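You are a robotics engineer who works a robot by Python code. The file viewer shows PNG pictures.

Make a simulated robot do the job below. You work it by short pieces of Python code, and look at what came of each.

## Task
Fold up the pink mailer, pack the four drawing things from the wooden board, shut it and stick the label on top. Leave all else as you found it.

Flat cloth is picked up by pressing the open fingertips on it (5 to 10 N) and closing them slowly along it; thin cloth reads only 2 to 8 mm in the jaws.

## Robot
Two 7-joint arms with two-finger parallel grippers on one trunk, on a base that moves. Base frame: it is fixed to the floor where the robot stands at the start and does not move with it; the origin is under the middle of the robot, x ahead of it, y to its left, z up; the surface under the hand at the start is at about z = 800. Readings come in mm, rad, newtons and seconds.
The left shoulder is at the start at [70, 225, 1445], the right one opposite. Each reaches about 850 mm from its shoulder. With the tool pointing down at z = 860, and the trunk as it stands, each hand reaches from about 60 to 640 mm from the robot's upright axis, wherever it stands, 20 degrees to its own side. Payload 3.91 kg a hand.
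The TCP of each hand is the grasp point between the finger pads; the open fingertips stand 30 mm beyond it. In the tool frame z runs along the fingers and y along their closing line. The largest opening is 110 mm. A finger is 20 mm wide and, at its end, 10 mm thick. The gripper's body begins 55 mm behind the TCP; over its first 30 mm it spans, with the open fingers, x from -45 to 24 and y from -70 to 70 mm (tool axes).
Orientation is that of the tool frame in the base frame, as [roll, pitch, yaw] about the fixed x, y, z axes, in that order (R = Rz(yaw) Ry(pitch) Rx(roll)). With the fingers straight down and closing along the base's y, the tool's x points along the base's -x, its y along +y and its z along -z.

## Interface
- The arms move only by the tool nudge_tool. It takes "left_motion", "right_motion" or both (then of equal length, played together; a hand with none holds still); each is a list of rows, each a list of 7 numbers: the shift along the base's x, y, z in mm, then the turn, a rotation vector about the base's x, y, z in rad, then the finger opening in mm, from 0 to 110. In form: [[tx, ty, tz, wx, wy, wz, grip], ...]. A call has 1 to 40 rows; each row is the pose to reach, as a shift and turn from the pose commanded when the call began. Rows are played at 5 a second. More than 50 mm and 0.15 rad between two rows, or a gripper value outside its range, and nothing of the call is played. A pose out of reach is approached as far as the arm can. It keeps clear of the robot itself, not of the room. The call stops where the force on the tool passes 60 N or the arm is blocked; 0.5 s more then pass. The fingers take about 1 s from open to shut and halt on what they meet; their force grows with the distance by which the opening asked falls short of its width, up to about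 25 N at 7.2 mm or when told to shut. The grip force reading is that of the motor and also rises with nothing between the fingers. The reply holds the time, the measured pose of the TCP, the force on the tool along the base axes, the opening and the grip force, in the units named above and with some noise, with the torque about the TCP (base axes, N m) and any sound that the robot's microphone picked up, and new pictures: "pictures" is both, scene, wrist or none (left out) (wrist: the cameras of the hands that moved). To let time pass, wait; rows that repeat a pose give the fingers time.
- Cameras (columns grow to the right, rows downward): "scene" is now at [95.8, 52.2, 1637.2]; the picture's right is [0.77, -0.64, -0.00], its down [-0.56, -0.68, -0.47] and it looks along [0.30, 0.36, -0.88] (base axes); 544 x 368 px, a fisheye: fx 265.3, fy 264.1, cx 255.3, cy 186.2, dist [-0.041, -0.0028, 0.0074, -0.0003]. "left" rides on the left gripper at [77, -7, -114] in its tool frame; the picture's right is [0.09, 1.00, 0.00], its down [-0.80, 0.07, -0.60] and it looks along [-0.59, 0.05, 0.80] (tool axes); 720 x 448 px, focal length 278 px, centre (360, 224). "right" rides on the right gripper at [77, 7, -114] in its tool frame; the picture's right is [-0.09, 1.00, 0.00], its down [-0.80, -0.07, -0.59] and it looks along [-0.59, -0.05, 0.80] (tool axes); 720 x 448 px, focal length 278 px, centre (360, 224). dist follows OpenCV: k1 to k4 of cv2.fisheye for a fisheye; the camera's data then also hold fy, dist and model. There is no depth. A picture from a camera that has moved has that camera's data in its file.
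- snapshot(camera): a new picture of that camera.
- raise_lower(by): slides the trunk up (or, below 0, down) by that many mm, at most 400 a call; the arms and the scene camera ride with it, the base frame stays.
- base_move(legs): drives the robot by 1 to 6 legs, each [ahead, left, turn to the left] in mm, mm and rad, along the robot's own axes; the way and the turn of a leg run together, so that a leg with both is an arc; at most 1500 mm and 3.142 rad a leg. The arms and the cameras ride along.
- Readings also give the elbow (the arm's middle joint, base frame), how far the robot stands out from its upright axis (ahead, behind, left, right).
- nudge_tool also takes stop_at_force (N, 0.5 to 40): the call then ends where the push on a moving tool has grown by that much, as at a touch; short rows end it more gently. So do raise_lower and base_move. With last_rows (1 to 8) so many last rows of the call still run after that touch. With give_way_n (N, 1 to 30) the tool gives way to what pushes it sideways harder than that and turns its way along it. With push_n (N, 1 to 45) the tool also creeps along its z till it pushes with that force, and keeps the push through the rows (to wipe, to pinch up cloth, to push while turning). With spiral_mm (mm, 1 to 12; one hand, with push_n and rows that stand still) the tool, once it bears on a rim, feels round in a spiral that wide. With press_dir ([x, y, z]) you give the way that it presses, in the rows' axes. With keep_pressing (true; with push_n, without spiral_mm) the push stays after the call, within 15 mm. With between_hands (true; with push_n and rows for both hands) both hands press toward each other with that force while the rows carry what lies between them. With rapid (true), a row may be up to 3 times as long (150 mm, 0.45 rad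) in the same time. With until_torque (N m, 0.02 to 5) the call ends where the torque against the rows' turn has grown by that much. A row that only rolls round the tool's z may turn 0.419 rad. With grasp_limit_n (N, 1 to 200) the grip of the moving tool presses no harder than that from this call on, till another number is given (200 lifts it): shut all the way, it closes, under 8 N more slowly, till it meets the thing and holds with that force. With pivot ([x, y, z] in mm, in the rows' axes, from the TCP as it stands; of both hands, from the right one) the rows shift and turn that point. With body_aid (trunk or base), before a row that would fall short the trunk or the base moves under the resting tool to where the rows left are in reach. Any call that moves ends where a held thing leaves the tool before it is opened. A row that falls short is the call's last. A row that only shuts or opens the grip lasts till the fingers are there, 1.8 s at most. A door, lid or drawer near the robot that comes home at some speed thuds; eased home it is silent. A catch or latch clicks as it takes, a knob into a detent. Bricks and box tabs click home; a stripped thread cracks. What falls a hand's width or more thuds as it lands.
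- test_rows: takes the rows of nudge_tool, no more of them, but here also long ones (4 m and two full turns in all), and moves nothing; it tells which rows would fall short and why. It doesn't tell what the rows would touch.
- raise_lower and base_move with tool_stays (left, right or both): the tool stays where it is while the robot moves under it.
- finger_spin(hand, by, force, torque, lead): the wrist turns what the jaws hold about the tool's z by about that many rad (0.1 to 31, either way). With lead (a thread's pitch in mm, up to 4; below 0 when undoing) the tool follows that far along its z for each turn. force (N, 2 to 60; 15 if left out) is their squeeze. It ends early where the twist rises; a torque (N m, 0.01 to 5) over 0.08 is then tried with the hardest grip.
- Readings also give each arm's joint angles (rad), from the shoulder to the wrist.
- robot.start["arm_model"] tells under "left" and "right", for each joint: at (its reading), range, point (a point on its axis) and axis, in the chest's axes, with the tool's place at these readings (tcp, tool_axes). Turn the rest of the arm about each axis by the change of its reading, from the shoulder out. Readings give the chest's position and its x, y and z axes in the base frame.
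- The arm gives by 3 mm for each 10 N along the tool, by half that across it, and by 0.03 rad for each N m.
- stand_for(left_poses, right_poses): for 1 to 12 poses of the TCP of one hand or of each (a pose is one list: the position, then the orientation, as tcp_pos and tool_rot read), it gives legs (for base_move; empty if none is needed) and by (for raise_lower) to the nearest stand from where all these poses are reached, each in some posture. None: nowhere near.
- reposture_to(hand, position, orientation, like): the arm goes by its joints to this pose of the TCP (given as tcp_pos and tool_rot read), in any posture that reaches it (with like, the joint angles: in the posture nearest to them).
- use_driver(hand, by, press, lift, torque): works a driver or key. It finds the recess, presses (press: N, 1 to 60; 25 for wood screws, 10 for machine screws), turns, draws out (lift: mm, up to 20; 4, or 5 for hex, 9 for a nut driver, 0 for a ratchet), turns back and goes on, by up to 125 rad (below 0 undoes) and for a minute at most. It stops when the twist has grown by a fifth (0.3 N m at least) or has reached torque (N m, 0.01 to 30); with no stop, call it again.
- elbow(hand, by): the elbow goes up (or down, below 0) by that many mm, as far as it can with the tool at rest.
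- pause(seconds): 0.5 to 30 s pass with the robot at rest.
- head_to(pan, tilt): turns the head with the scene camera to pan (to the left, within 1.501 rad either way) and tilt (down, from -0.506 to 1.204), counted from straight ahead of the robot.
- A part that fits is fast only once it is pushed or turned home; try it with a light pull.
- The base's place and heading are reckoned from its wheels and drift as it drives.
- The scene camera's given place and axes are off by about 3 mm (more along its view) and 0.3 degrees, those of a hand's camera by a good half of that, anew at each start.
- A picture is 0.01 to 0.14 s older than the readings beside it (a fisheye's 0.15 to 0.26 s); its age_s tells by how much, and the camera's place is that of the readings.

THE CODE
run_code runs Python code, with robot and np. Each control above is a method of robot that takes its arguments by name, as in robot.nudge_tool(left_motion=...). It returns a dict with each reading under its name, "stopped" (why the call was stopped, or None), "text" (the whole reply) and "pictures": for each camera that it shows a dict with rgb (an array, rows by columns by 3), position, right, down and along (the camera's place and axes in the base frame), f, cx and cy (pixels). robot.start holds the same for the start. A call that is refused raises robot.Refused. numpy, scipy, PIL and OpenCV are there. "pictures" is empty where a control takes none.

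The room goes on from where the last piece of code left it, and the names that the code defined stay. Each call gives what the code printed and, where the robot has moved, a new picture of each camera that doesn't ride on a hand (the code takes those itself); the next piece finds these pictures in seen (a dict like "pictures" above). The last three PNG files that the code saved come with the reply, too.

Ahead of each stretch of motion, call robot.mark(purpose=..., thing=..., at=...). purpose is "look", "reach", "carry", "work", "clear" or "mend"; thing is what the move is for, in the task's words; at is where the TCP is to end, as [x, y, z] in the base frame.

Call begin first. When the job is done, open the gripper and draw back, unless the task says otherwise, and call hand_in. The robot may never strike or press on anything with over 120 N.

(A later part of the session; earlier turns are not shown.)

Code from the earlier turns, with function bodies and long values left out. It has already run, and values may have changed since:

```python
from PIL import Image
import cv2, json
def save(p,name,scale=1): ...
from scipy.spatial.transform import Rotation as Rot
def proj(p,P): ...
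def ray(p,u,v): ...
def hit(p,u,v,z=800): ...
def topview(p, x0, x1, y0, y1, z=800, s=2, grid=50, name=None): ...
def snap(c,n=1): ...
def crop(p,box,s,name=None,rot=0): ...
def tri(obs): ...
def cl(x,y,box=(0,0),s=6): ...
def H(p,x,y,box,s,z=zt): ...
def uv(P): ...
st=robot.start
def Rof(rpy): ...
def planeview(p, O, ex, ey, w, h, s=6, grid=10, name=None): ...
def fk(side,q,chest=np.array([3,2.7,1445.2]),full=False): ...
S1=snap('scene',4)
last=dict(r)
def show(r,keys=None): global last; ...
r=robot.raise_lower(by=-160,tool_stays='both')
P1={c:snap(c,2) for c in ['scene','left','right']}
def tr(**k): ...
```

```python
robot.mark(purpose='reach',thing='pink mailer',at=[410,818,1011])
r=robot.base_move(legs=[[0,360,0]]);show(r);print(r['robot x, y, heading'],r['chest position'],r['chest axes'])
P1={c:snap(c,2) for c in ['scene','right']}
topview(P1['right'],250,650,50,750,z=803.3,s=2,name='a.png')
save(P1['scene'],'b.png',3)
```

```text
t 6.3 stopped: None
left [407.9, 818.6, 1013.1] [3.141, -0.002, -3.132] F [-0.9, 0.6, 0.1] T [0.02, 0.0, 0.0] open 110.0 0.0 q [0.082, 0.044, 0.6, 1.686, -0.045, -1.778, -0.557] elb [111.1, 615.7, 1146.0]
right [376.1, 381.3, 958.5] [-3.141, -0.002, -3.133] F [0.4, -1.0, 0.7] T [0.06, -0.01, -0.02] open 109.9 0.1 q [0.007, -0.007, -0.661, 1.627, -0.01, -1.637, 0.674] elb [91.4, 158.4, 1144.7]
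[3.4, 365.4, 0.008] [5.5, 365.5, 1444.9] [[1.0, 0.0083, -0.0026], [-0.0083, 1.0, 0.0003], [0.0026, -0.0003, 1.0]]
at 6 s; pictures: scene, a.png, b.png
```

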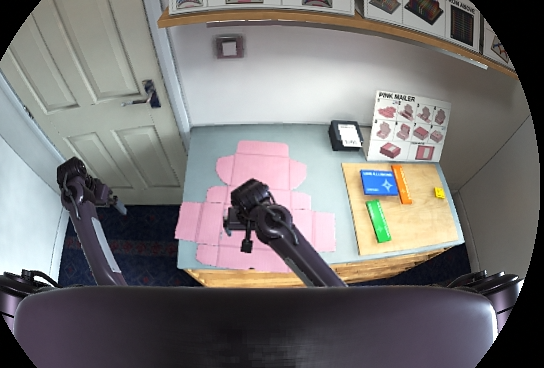

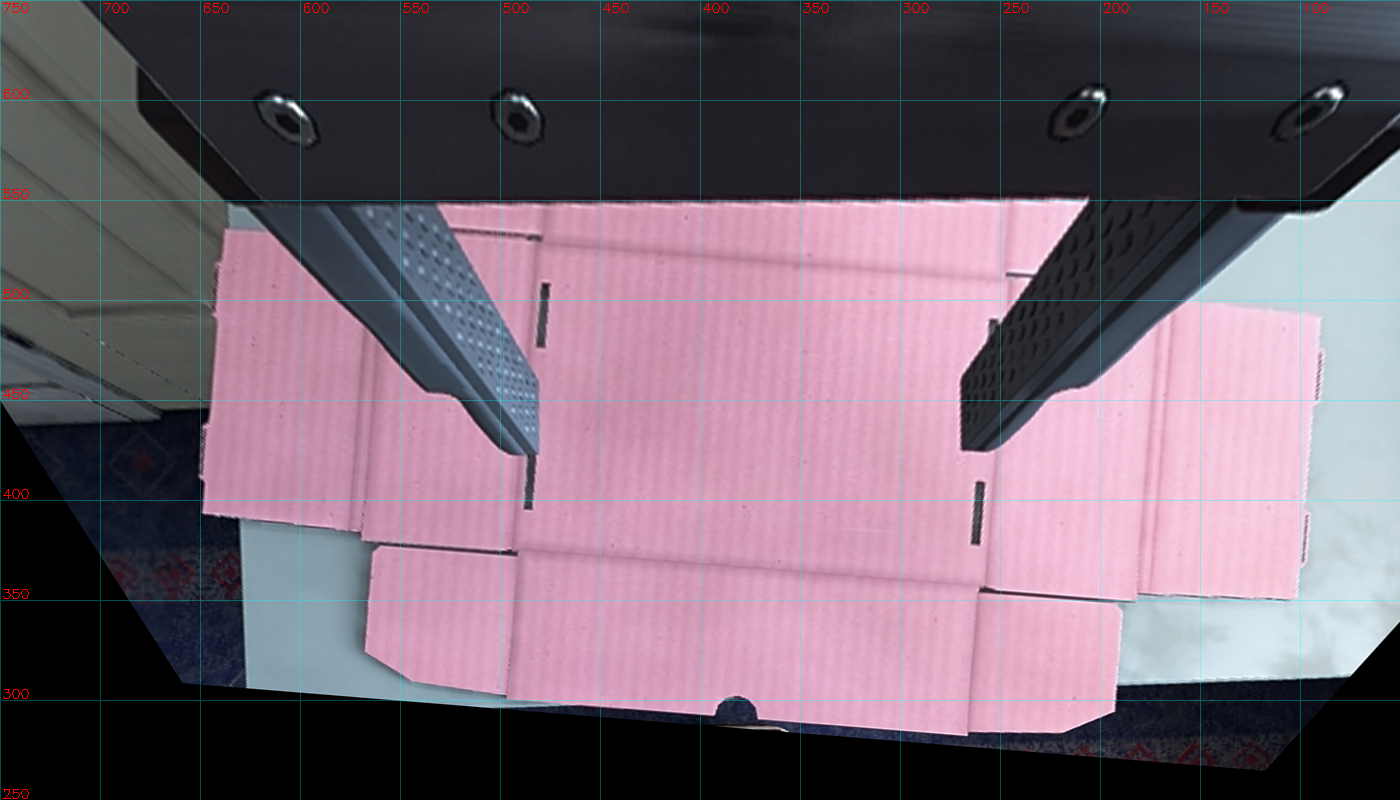

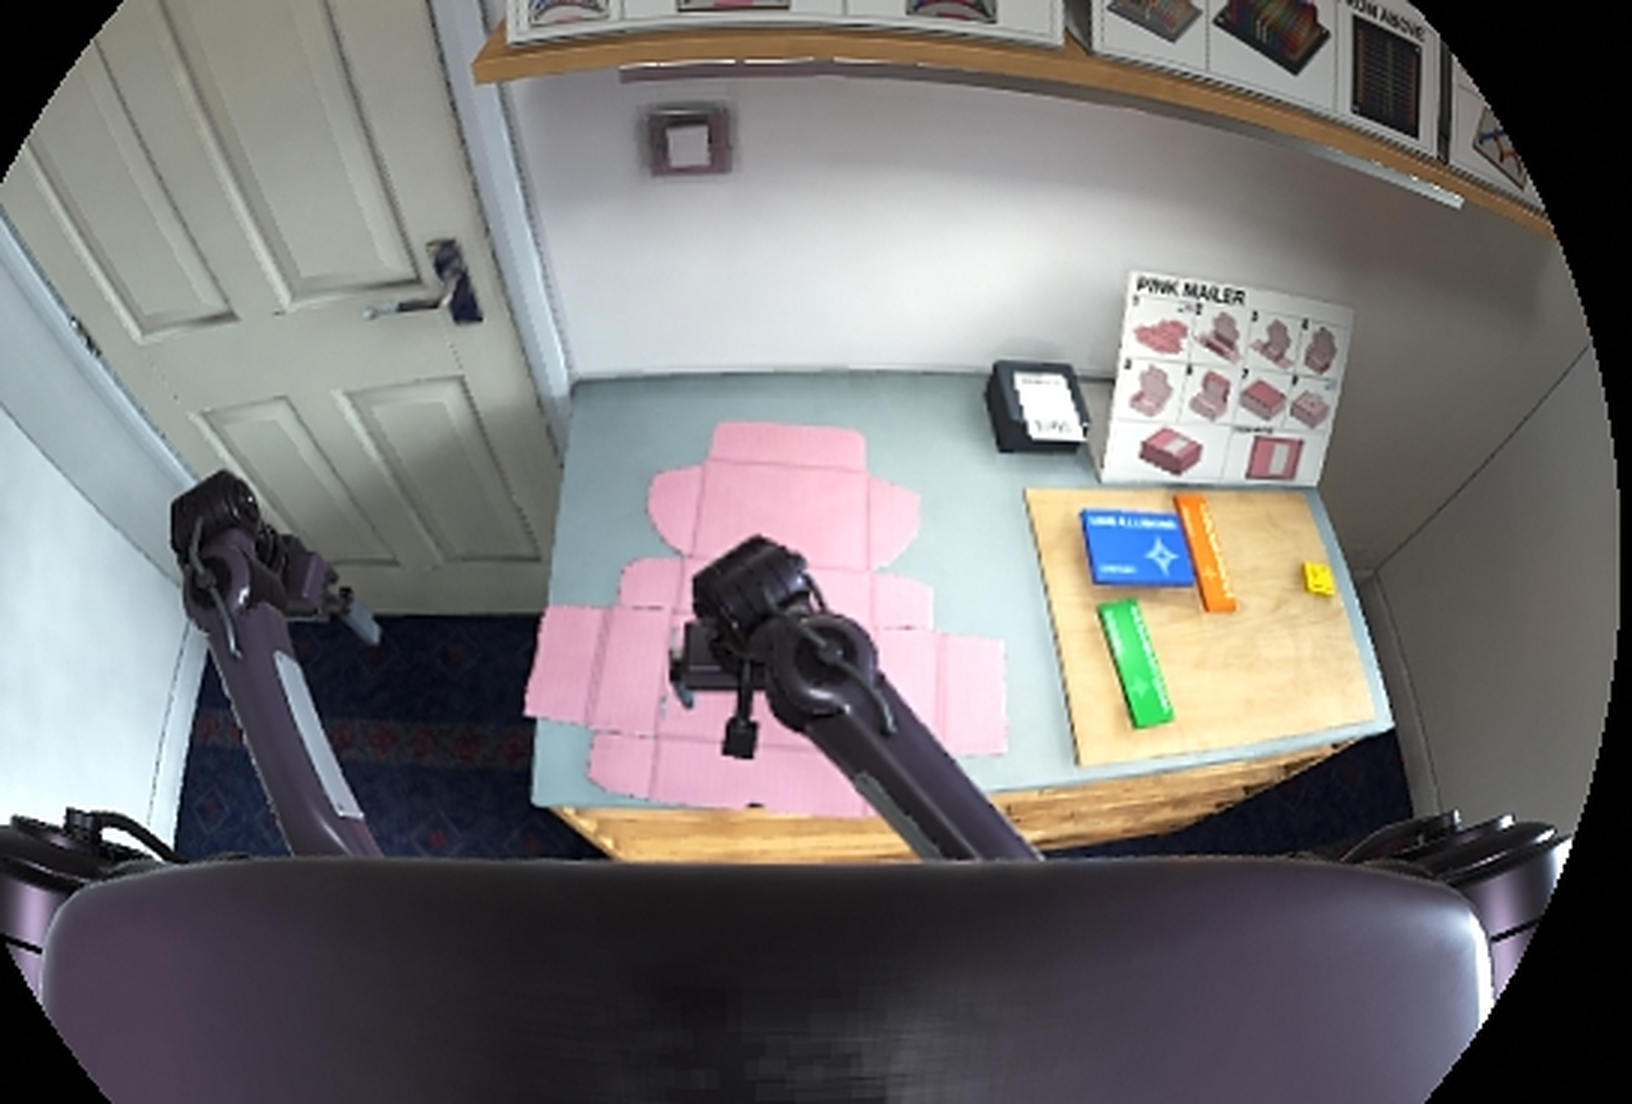

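```python
from scipy.interpolate import PchipInterpolator
R0=np.diag([-1.,1,-1]);D=np.radians
def Rz(a): return Rot.from_rotvec([0,0,a]).as_matrix()
class Box: pass
B=Box();B.c=np.array([441.5,369.3,803.3]);B.a=D(-4.6)
def bp(u,v,w=0): return B.c+Rz(B.a)@np.array([u,v,w],float)
def tob(P): return (Rz(-B.a)@(np.asarray(P)-B.c))
def ori(yaw=0,tu=0,tv=0,a=None):
    # yaw about vertical, then the fingers lean to point toward +u (tu) and +v (tv), degrees
    a=B.a if a is None else a
    return Rz(a)@Rot.from_rotvec(D(np.array([tv,-tu,0.]))).as_matrix()@Rz(D(yaw))@R0
def cur(side):
    Rr=Rof(last[side+'_tool_rot']);return np.array(last[side+'_tcp_pos'])+30*Rr[:,2],Rr
GR={'left':110.,'right':110.}
def sample(side,wps,v=40,w=0.125,n=None,ease=True,lin=False):
    P,Rr=cur(side);Ps=[P];Rs=[Rr];G=[GR[side]]
    for wp in wps:
        Ps.append(np.array(wp[0],float));Rs.append(wp[1] if len(wp)>1 and wp[1] is not None else Rs[-1]);G.append(wp[2] if len(wp)>2 else G[-1])
    s=[0]
    for i in range(1,len(Ps)):
        d=max(np.linalg.norm(Ps[i]-Ps[i-1]),np.linalg.norm(Ps[i]-30*Rs[i][:,2]-Ps[i-1]+30*Rs[i-1][:,2]))
        an=Rot.from_matrix(Rs[i]@Rs[i-1].T).magnitude()
        vv=wps[i-1][3] if len(wps[i-1])>3 else v
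        s.append(s[-1]+max(d/vv,an/w,abs(G[i]-G[i-1])/30,1e-3))
    s=np.array(s);Q=[Rot.from_matrix(x).as_quat() for x in Rs]
    for i in range(1,len(Q)):
        if Q[i]@Q[i-1]<0:Q[i]=-Q[i]
    Y=np.c_[np.array(Ps),np.array(Q),G]
    f=(lambda t:np.stack([np.interp(t,s,Y[:,k]) for k in range(8)],-1)) if lin or len(s)==2 else PchipInterpolator(s,Y)
    N=n or max(1,int(np.ceil(s[-1]))+(1 if ease and s[-1]>2 else 0))
    while True:
        t=np.arange(1,N+1)/N
        if ease and N>3:
            wt=np.ones(N);wt[0]=wt[-1]=.5;t=np.cumsum(wt)/wt.sum()
        y=f(np.minimum(t*s[-1],s[-1]))
        out=[(k[:3],Rot.from_quat(k[3:7]).as_matrix(),float(np.clip(k[7],0,110))) for k in y]
        pp=[(P,Rr)]+out
        ok=all(np.linalg.norm(b[0]-30*b[1][:,2]-a[0]+30*a[1][:,2])<49 and Rot.from_matrix(b[1]@a[1].T).magnitude()<.147 for a,b in zip(pp,pp[1:]))
        if ok or n: return out
        N+=1
def torows(side,ps):
    P,Rr=cur(side);T0=P-30*Rr[:,2]
    return [[float(x) for x in np.r_[p-30*R1[:,2]-T0,Rot.from_matrix(R1@Rr.T).as_rotvec(),g]] for p,R1,g in ps]
def plan(left=None,right=None,hold=0,**k):
    d={s:w for s,w in (('left',left),('right',right)) if w}
    ps={s:sample(s,w,**k) for s,w in d.items()}
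    N=max(len(x) for x in ps.values())
    k.pop('n',None)
    ps={s:(ps[s] if len(ps[s])==N else sample(s,d[s],n=N,**k)) for s in d}
    return {s+'_motion':torows(s,ps[s]+[ps[s][-1]]*hold) for s in d}
def test(left=None,right=None,dz=0):
    d={s:[(np.array(w[0])+[0,0,dz],w[1],w[2] if len(w)>2 else GR[s]) for w in ws] for s,ws in (('left',left),('right',right)) if ws}
    N=max(len(x) for x in d.values())
    return tr(**{s+'_motion':torows(s,w+[w[-1]]*(N-len(w))) for s,w in d.items()})
def go(left=None,right=None,hold=0,kw={},check=True,**k):
    m=plan(left,right,hold,**k)
    if check:
        t=tr(**m)
        if 'every row is in reach' not in t: print('NOT MOVED:',t);return None
    r=robot.nudge_tool(**m,**kw)
    for s in ('left','right'):
        if s+'_motion' in m: GR[s]=m[s+'_motion'][-1][6]
    print('rows',len(list(m.values())[0]));show(r)
    for s in ('left','right'):
        if s+'_motion' in m: print('  tip',s,tob(cur(s)[0]).round(1))
    return r
c0=B.c.copy()
B.c=c0+[-80,0,0]
for dz in (80,130,180):
  for mode in (0,.5,1):
    Rw=[(bp(312,-150,80),ori(90,10),0),(bp(312,-113,0),ori(90,10),0)]+[(bp(76+236*np.cos(D(t)),-110,236*np.sin(D(t))),ori(90,10+(t-10)*mode if t>10 else 10),0) for t in range(15,106,15)]
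    Lw=[(bp(-10,200,100),ori(0,10),100),(bp(-10,40,0),ori(0,30),100)]
    print(dz,mode,test(Lw,Rw,dz))
B.c=c0
```

```text
80 0 every row is in reach
80 0.5 every row is in reach
80 1 every row is in reach
130 0 left hand would fall short: row 1 (row 1: the arm would meet the robot's body; short by 111.0 mm and 0.087 rad; the last pose is in reach with the trunk moved by -300.0 mm; with body_aid the robot looks for a place from which the rows are in reach)
right hand would fall short: row 5, 7, 8, 9 (row 5: the arm would meet the robot's body; short by 40.0 mm and 0.0 rad; another posture of the arm reaches the last pose; with body_aid the robot looks for a place from which the rows are in reach)
130 0.5 left hand would fall short: row 1 (row 1: the arm would meet the robot's body; short by 111.0 mm and 0.087 rad; the last pose is in reach with the trunk moved by -300.0 mm; with body_aid the robot looks for a place from which the rows are in reach)
right hand would fall short: row 9 (row 9: the arm would meet the robot's body; short by 63.0 mm and 0.122 rad; the last pose is in reach with the trunk moved by -350.0 mm; with body_aid the robot looks for a place from which the rows are in reach)
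130 1 left hand would fall short: row 1 (row 1: the arm would meet the robot's body; short by 111.0 mm and 0.087 rad; the last pose is in reach with the trunk moved by -300.0 mm; with body_aid the robot looks for a place from which the rows are in reach)
right hand would fall short: row 8, 9 (row 8: joint 3, 6 at its end (1 is at the shoulder); short by 18.0 mm and 0.07 rad; another posture of the arm reaches the last pose; with body_aid the robot looks for a place from which the rows are in reach)
180 0 left hand would fall short: row 1, 2 (row 1: the arm would meet the robot's body; short by 164.0 mm and 0.122 rad; the last pose is in reach with the trunk moved by -250.0 mm; with body_aid the robot looks for a place from which the rows are in reach)
right hand would fall short: row 1, 2, 3, 4, 5, 6, 7, 8, 9 (row 1: the arm would meet the robot's body; short by 229.0 mm and 0.942 rad; another posture of the arm reaches the last pose; with body_aid the robot looks for a place from which the rows are in reach)
180 0.5 left hand would fall short: row 1, 2 (row 1: the arm would meet the robot's body; short by 164.0 mm and 0.122 rad; the last pose is in reach with the trunk moved by -250.0 mm; with body_aid the robot looks for a place from which the rows are in reach)
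right hand would fall short: row 1, 2, 3, 4, 5, 6, 7, 8, 9 (row 1: the arm would meet the robot's body; short by 229.0 mm and 0.942 rad; the last pose is in reach with the trunk moved by -300.0 mm; with body_aid the robot looks for a place from which the rows are in reach)
180 1 left hand would fall short: row 1, 2 (row 1: the arm would meet the robot's body; short by 164.0 mm and 0.122 rad; the last pose is in reach with the trunk moved by -250.0 mm; with body_aid the robot looks for a place from which the rows are in reach)
right hand would fall short: row 1, 2, 3, 4, 5, 6, 7, 8, 9 (row 1: the arm would meet the robot's body; short by 229.0 mm and 0.942 rad; another posture of the arm reaches the last pose; with body_aid the robot looks for a place from which the rows are in reach)
at 6 s; pictures: scene
```

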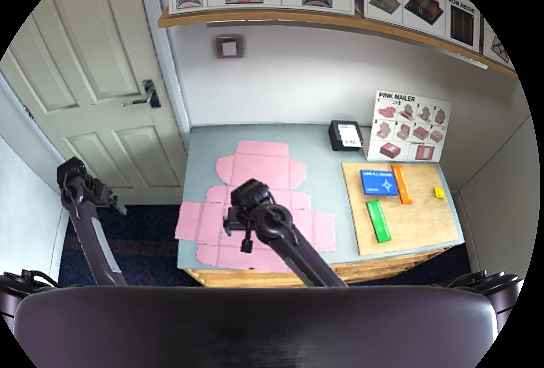

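```python
robot.mark(purpose='reach',thing='pink mailer',at=list(bp(5,40,45)))
r=robot.raise_lower(by=-90);show(r)
PULL=np.array([-85.,0,0])
Lw=[(bp(0,200,70),ori(0,20),105),(bp(28,40,20),ori(0,30),100)]
Rw=[(bp(60,-120,60)+PULL*0,ori(45,5),55),(bp(300,-130,45)+PULL,ori(90,10),0)]
r=go(Lw,Rw)
if r:
    P1={c:snap(c,2) for c in ['left','right']}
    save(P1['left'],'a.png',2);save(P1['right'],'b.png',2)
```

```text
t 7.9 stopped: None
left [406.2, 819.8, 922.3] [-3.14, -0.001, -3.132] F [-0.9, -0.8, -0.3] T [0.02, 0.02, -0.02] open 110.0 0.1 q [0.082, 0.044, 0.6, 1.688, -0.044, -1.778, -0.559] elb [107.7, 619.5, 1058.5]
right [375.3, 384.4, 868.3] [-3.139, -0.002, -3.133] F [1.4, -0.2, -0.3] T [0.01, 0.0, 0.0] open 109.9 0.2 q [0.009, -0.005, -0.663, 1.628, -0.009, -1.639, 0.672] elb [89.9, 155.2, 1055.0]
rows 13
t 12.0 stopped: None
left [457.1, 408.1, 848.0] [3.134, 0.521, 3.061] F [-0.1, 0.0, 0.7] T [-0.02, -0.02, 0.01] open 100.1 0.0 q [-0.073, 0.068, -0.677, 1.613, 0.543, -1.002, 0.061] elb [63.4, 601.6, 1054.4]
right [639.6, 213.3, 879.2] [-2.972, 0.001, -1.649] F [0.3, 0.0, -0.3] T [0.0, 0.0, -0.01] open 0.0 19.4 q [0.665, 0.087, -0.284, 0.841, -0.634, -1.241, -0.663] elb [272.3, 127.6, 1130.8]
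  > left joints allow a turn about the tool's z of: [6.109, -0.524]
  > right joints allow a turn about the tool's z of: [2.967, -4.189]
  tip left [27.4 40.1 18.7]
  tip right [ 215.  -139.6   46.3]
at 12 s; pictures: scene, a.png, b.png
```

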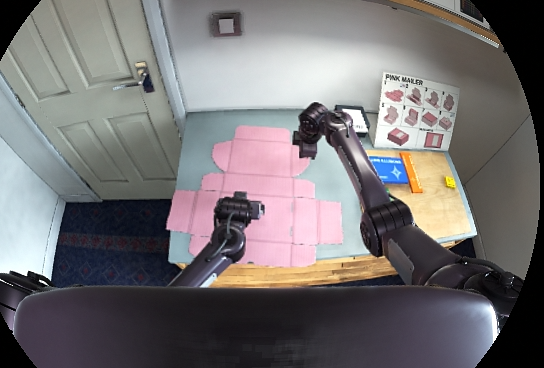

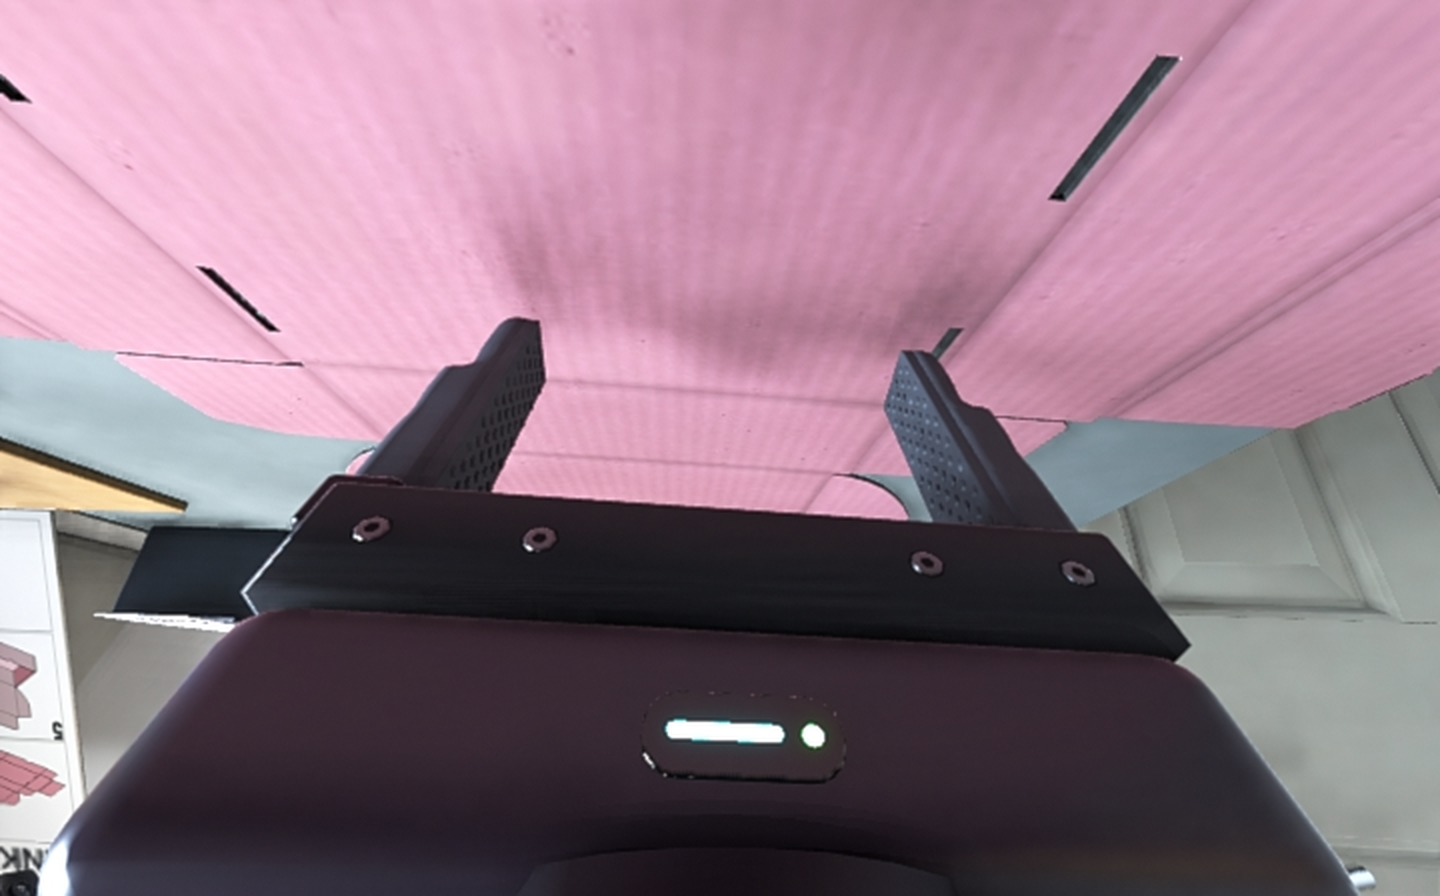

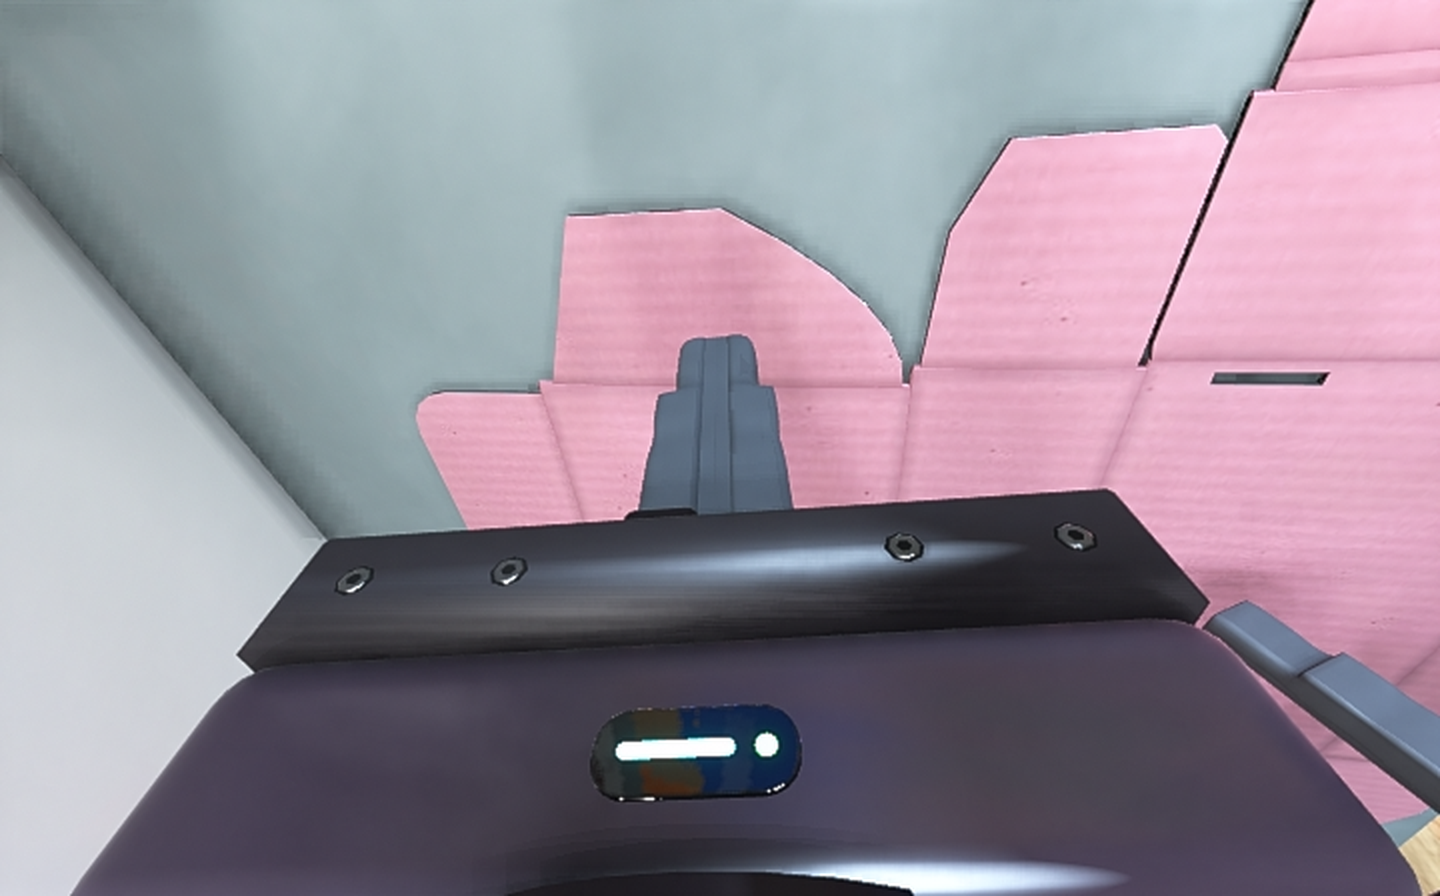

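```python
topview(P1['right'],480,860,130,400,z=803.3,s=4,grid=20,name='a.png')
robot.mark(purpose='reach',thing='pink mailer',at=list(bp(13,40,31)))
Rh=Rz(0)@ori(0,30,0)
r=go([(bp(28,40,-1),Rh,100)],v=5,kw=dict(stop_at_force=6))
```

```text
rows 5
t 13.7 stopped: stopped in row 5 (left hand): the force on the tool changed by as much as was asked; the commanded pose now lies on the row's line, as far along as the tool got
left [457.0, 405.7, 834.7] [-3.139, 0.528, 3.056] F [-0.8, 0.0, 0.2] T [-0.01, -0.02, -0.02] open 100.1 0.1 q [-0.086, 0.054, -0.651, 1.573, 0.494, -0.949, 0.079] elb [58.8, 597.7, 1054.6]
right [639.6, 213.6, 879.1] [-2.972, 0.001, -1.649] F [-0.5, 0.4, -0.4] T [0.0, 0.02, -0.01] open 0.0 20.1 q [0.665, 0.086, -0.284, 0.841, -0.634, -1.243, -0.663] elb [272.3, 127.6, 1130.8]
  > left joints allow a turn about the tool's z of: [5.934, -0.524]
  > stopped in row 5 (left hand): the force on the tool changed by as much as was asked; the commanded pose now lies on the row's line, as far along as the tool got
  tip left [27.6 37.4  5.5]
at 14 s; pictures: scene, a.png
```

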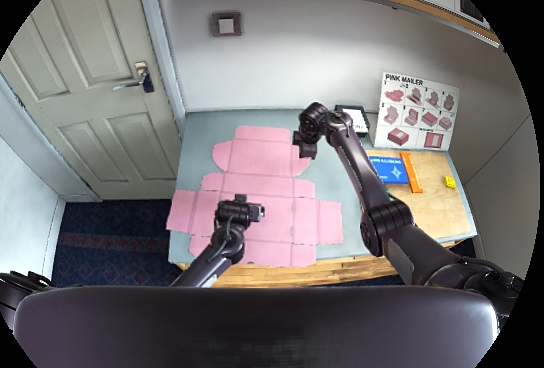

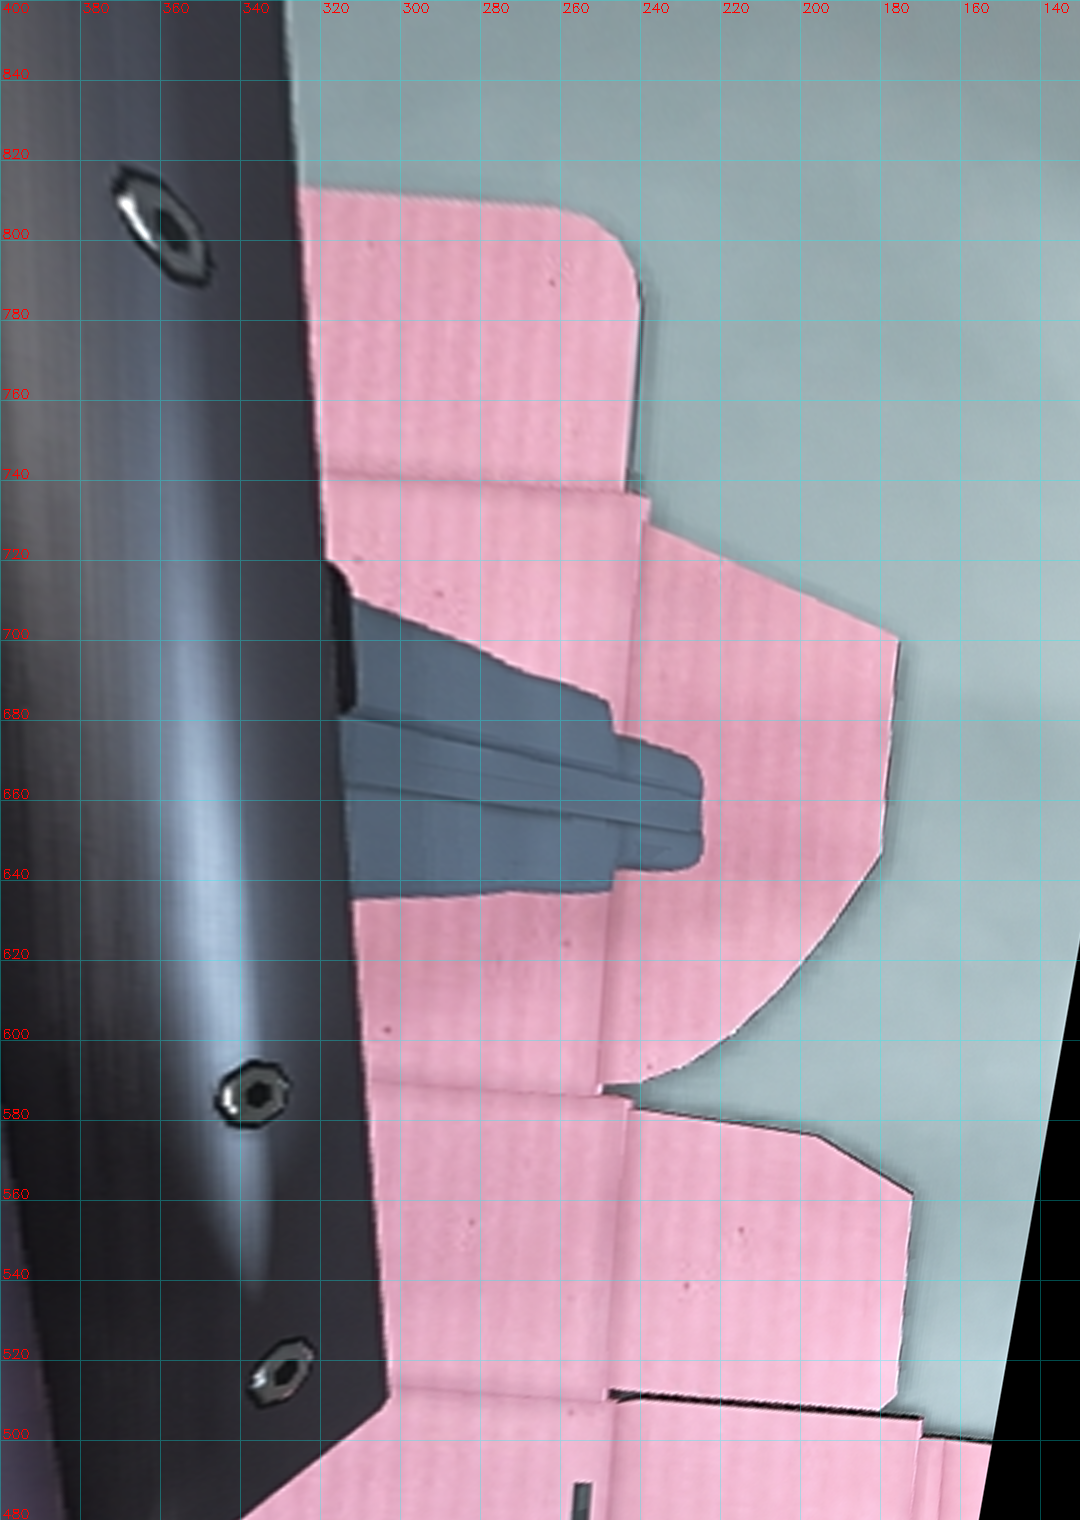

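```python
P,Rr=cur('left')
robot.mark(purpose='carry',thing='pink mailer',at=list(np.array(last['left_tcp_pos'])+PULL))
r=go([(P,Rr,100,1),(P+[0,0,-2.5],Rr,100,1.3),(P+PULL+[0,0,-2.5],Rr,100,18)],lin=True,hold=1,kw=dict(push_n=8,press_dir=[0,0,-1],keep_pressing=True))
P1={c:snap(c,2) for c in ['left','right']}
topview(P1['right'],380,780,130,400,z=803.3,s=4,grid=20,name='a.png')
save(P1['left'],'b.png',2)
```

```text
rows 9
t 15.8 stopped: None
left [374.4, 408.1, 833.3] [-3.141, 0.541, 3.057] F [3.3, 0.4, 8.5] T [0.09, -0.16, -0.08] open 100.1 0.2 q [-0.264, 0.164, -0.787, 1.747, 0.675, -0.885, 0.042] elb [6.1, 627.6, 1067.5]
right [639.4, 213.3, 878.9] [-2.972, 0.001, -1.649] F [0.3, 0.0, 0.7] T [-0.01, -0.03, 0.03] open 0.0 19.5 q [0.668, 0.086, -0.286, 0.836, -0.632, -1.239, -0.665] elb [274.2, 123.7, 1132.5]
  > left joints allow a turn about the tool's z of: [6.109, -0.873]
  tip left [-54.5  33.2   4.3]
at 16 s; pictures: scene, a.png, b.png
```

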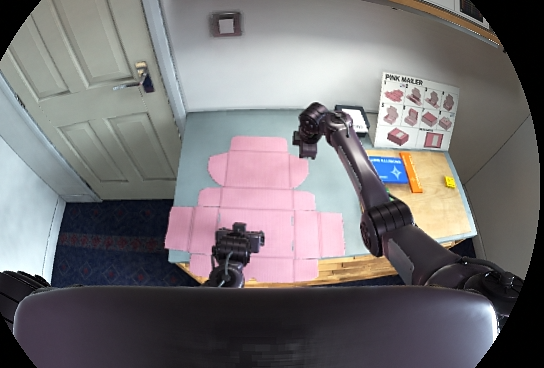

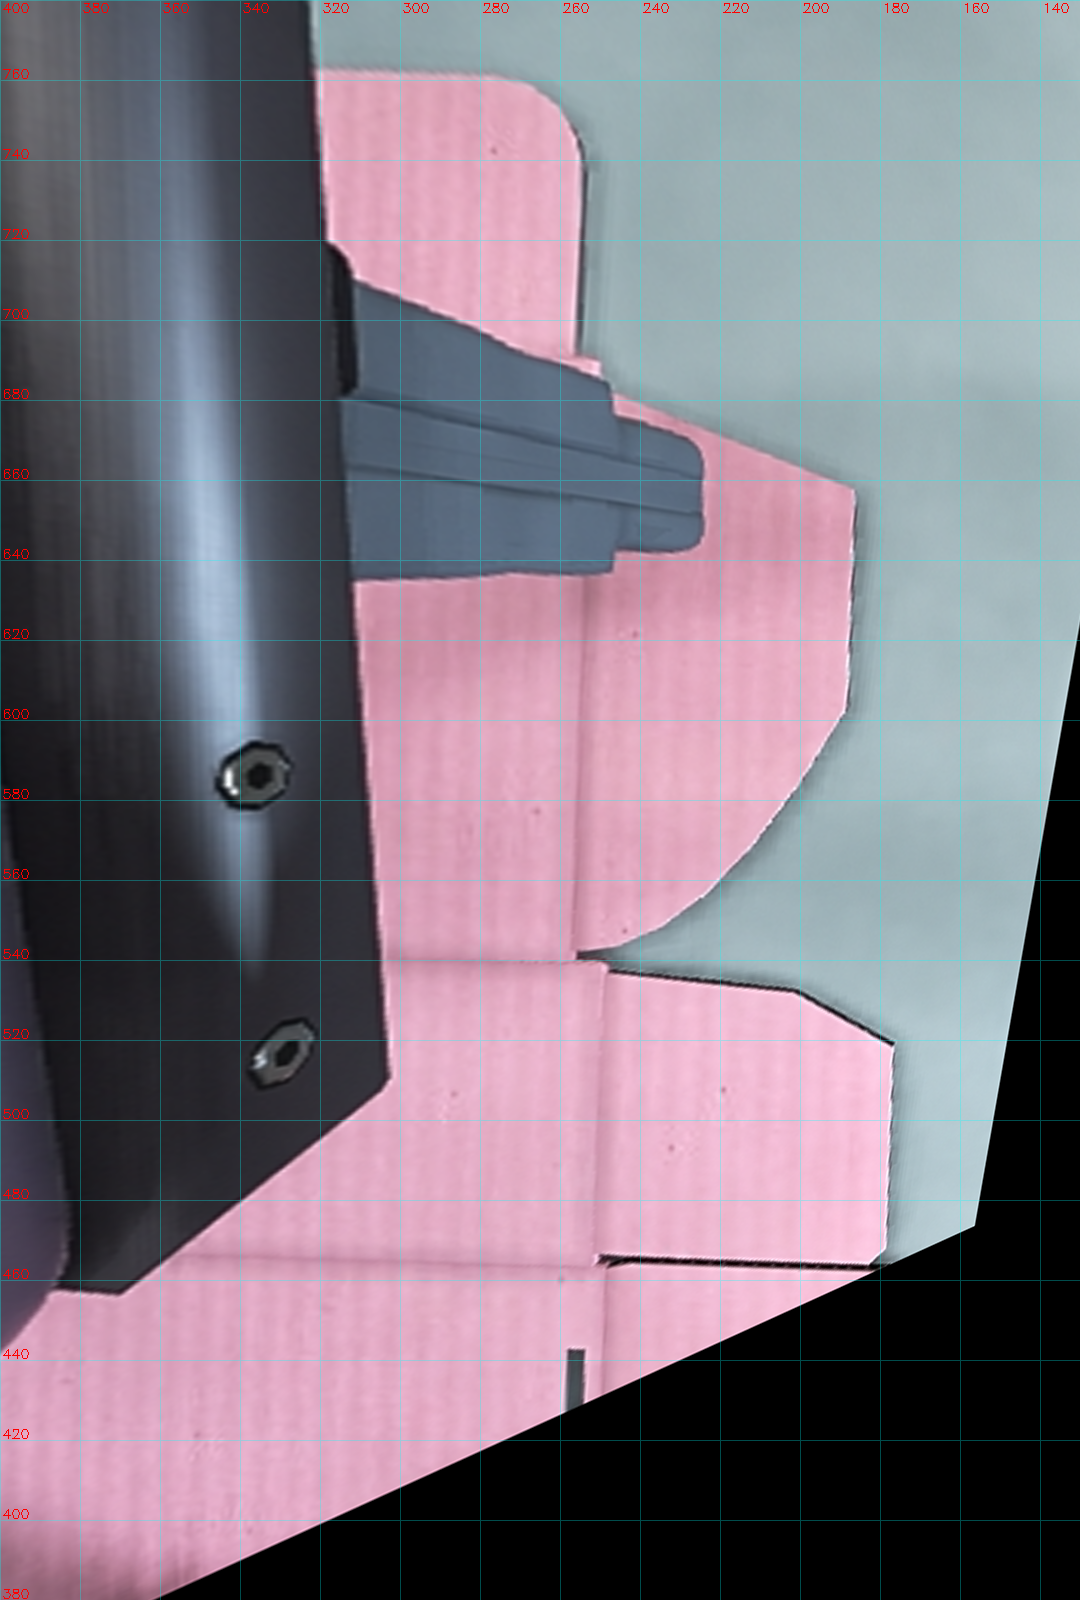

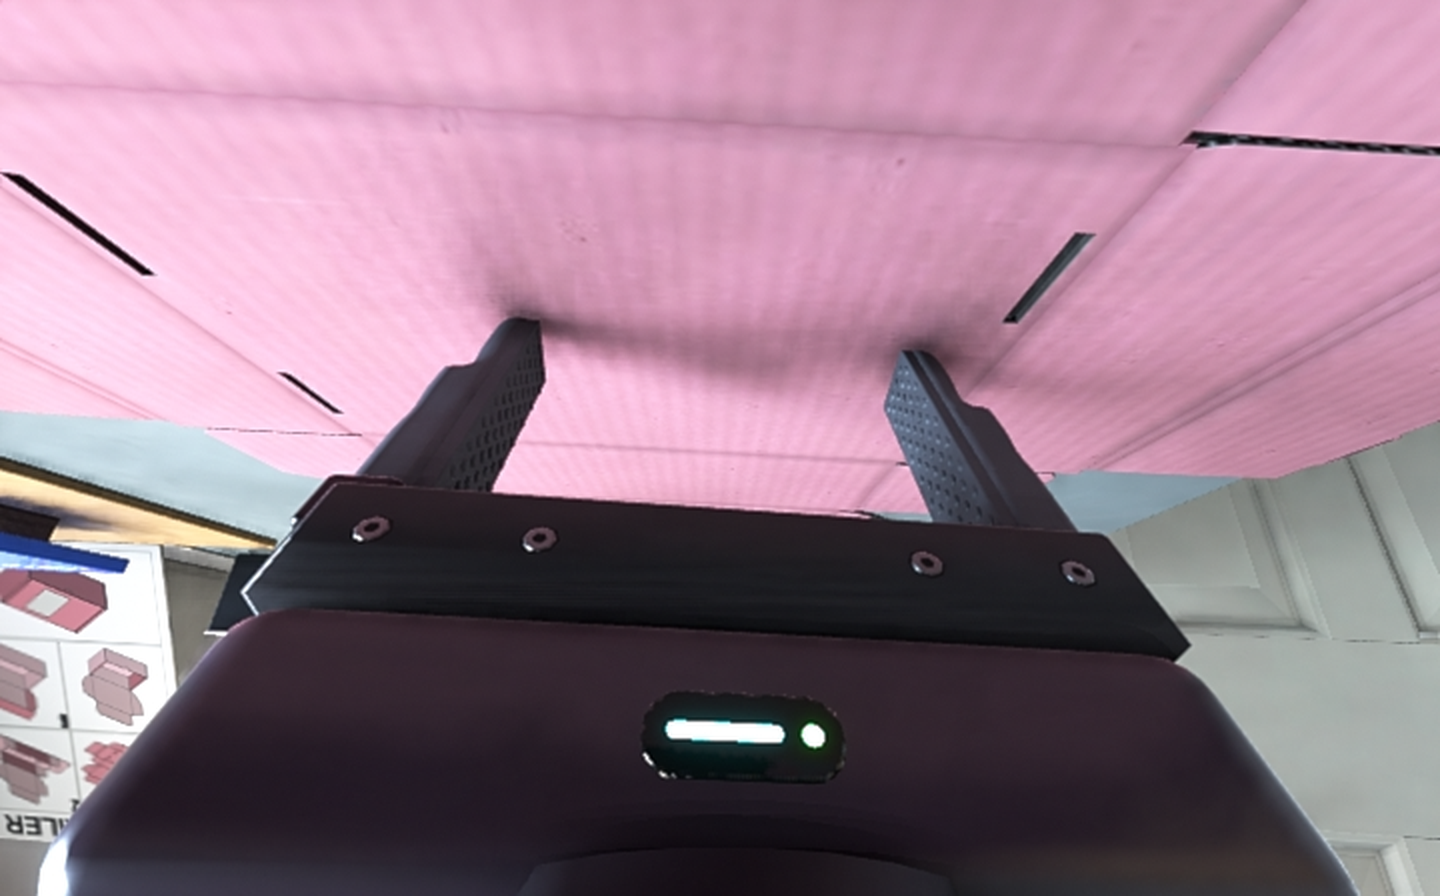

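```python
def mir(P): return [(u,-v) for u,v in P]
ear=[(79,115.3),(80,184),(83.6,187),(132.6,187),(145.5,163),(149,115.3)]
flap=[(154.5,107.5),(157,122),(163,135),(171,145),(192,162),(216,173),(271,173),(297,107.5)]
tuck=[(303.6,-101.5),(353,-101),(367,-95),(375,-80),(375,80),(367,95),(353,101),(303.6,101.5)]
# name: parent, hinge point, hinge axis, polygon
PAN={'base':(None,None,None,[(-76.3,-117.5),(76.3,-117.5),(76.3,117.5),(-76.3,117.5)]),
'F':('base',(-76.3,0),(0,1),[(-76.3,-115.3),(-150,-115.3),(-150,115.3),(-76.3,115.3)]),
'Bk':('base',(76.3,0),(0,-1),[(76.3,-115.3),(152.3,-115.3),(152.3,115.3),(76.3,115.3)]),
'FL':('F',(0,115.3),(1,0),[(-u,v) for u,v in ear]),'FR':('F',(0,-115.3),(-1,0),[(-u,-v) for u,v in ear]),
'BL':('Bk',(0,115.3),(1,0),ear),'BR':('Bk',(0,-115.3),(-1,0),mir(ear)),
'lid':('Bk',(152.3,0),(0,-1),[(152.3,-107.5),(303.6,-107.5),(303.6,107.5),(152.3,107.5)]),
'DL':('lid',(0,107.5),(1,0),flap),'DR':('lid',(0,-107.5),(-1,0),mir(flap)),
'tuck':('lid',(303.6,0),(0,-1),tuck)}
for s,n in ((1,'L'),(-1,'R')):
    PAN['O'+n]=('base',(0,117.5*s),(s,0),[(-77.2,117.5*s),(-77.2,193*s),(77.2,193*s),(77.2,117.5*s)])
    PAN['S'+n]=('O'+n,(0,193*s),(s,0),[(-73,193*s),(-73,198.5*s),(73,198.5*s),(73,193*s)])
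    PAN['I'+n]=('S'+n,(0,198.5*s),(s,0),[(u,v*s) for u,v in [(-73,198.5),(-70.6,272),(-55,272),(-53.4,275),(-27.5,275),(-26,272),(26,272),(27.5,275),(53.4,275),(55,272),(70.6,272),(73,198.5)]])
    for k in (1,-1): PAN['slot%s%d'%(n,k)]=('base',(0,0),(1,0),[(25*k,109.5*s),(56*k,109.5*s),(56*k,113.5*s),(25*k,113.5*s)])
ANG={}
def ptf(name,A):
    par,hp,ax,_=PAN[name]
    if par is None: return np.eye(3),np.zeros(3)
    Rp,tp=ptf(par,A);Rr=Rot.from_rotvec(np.array([*ax,0.])*D(A.get(name,0))).as_matrix();h=np.array([*hp,0.])
    return Rp@Rr,tp+Rp@(h-Rr@h)
def ppt(name,u,v,w=0,A=None):
    Rr,t=ptf(name,ANG if A is None else A);return bp(*(Rr@np.array([u,v,w],float)+t))
def overlay(p,name,A=None,s=2,box=None,only=None):
    im=np.array(Image.fromarray(p['rgb']).resize((int(p['rgb'].shape[1]*s),int(p['rgb'].shape[0]*s)),Image.BICUBIC))
    for n in (only or PAN):
        pts=np.array([ppt(n,u,v,0,A) for u,v in PAN[n][3]]);pts=np.r_[pts,pts[:1]]
        for a,b in zip(pts,pts[1:]):
            q=(proj(p,a+np.linspace(0,1,12)[:,None]*(b-a))+.5)*s-.5
            for x,y in zip(q,q[1:]):
                if np.all(np.abs(np.r_[x,y])<8000): cv2.line(im,tuple(np.round(x*8).astype(int)),tuple(np.round(y*8).astype(int)),(0,200,0),1,cv2.LINE_AA,3)
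    im=Image.fromarray(im)
    if box: im=im.crop([int(x*s) for x in box])
    im.save(name)
P,Rr=cur('left')
robot.mark(purpose='carry',thing='pink mailer',at=list(np.array(last['left_tcp_pos'])+[-36,0,0]))
r=go([(P+[-36,0,-1.5],Rr,100,6)],lin=True,hold=2,kw=dict(push_n=16,press_dir=[0,0,-1],keep_pressing=True))
B.c=np.array([391.5-36,369.1,803.3]);B.a=D(-2.2)
P1={c:snap(c,2) for c in ['left','right']}
overlay(P1['right'],'a.png');overlay(P1['left'],'b.png')
```

```text
rows 10
t 17.9 stopped: None
left [340.1, 408.5, 832.4] [3.141, 0.547, 3.057] F [5.4, 1.6, 16.7] T [0.19, -0.29, -0.12] open 100.1 0.1 q [-0.332, 0.201, -0.84, 1.796, 0.749, -0.834, 0.023] elb [-15.2, 638.6, 1070.5]
right [639.2, 213.4, 879.2] [-2.972, 0.001, -1.649] F [0.8, 0.7, -0.6] T [-0.03, -0.02, 0.0] open 0.0 19.1 q [0.668, 0.086, -0.286, 0.836, -0.632, -1.239, -0.665] elb [274.2, 123.7, 1132.5]
  > left joints allow a turn about the tool's z of: [6.283, -1.047]
  tip left [-88.6  30.9   3.5]
at 18 s; pictures: scene, a.png, b.png
```

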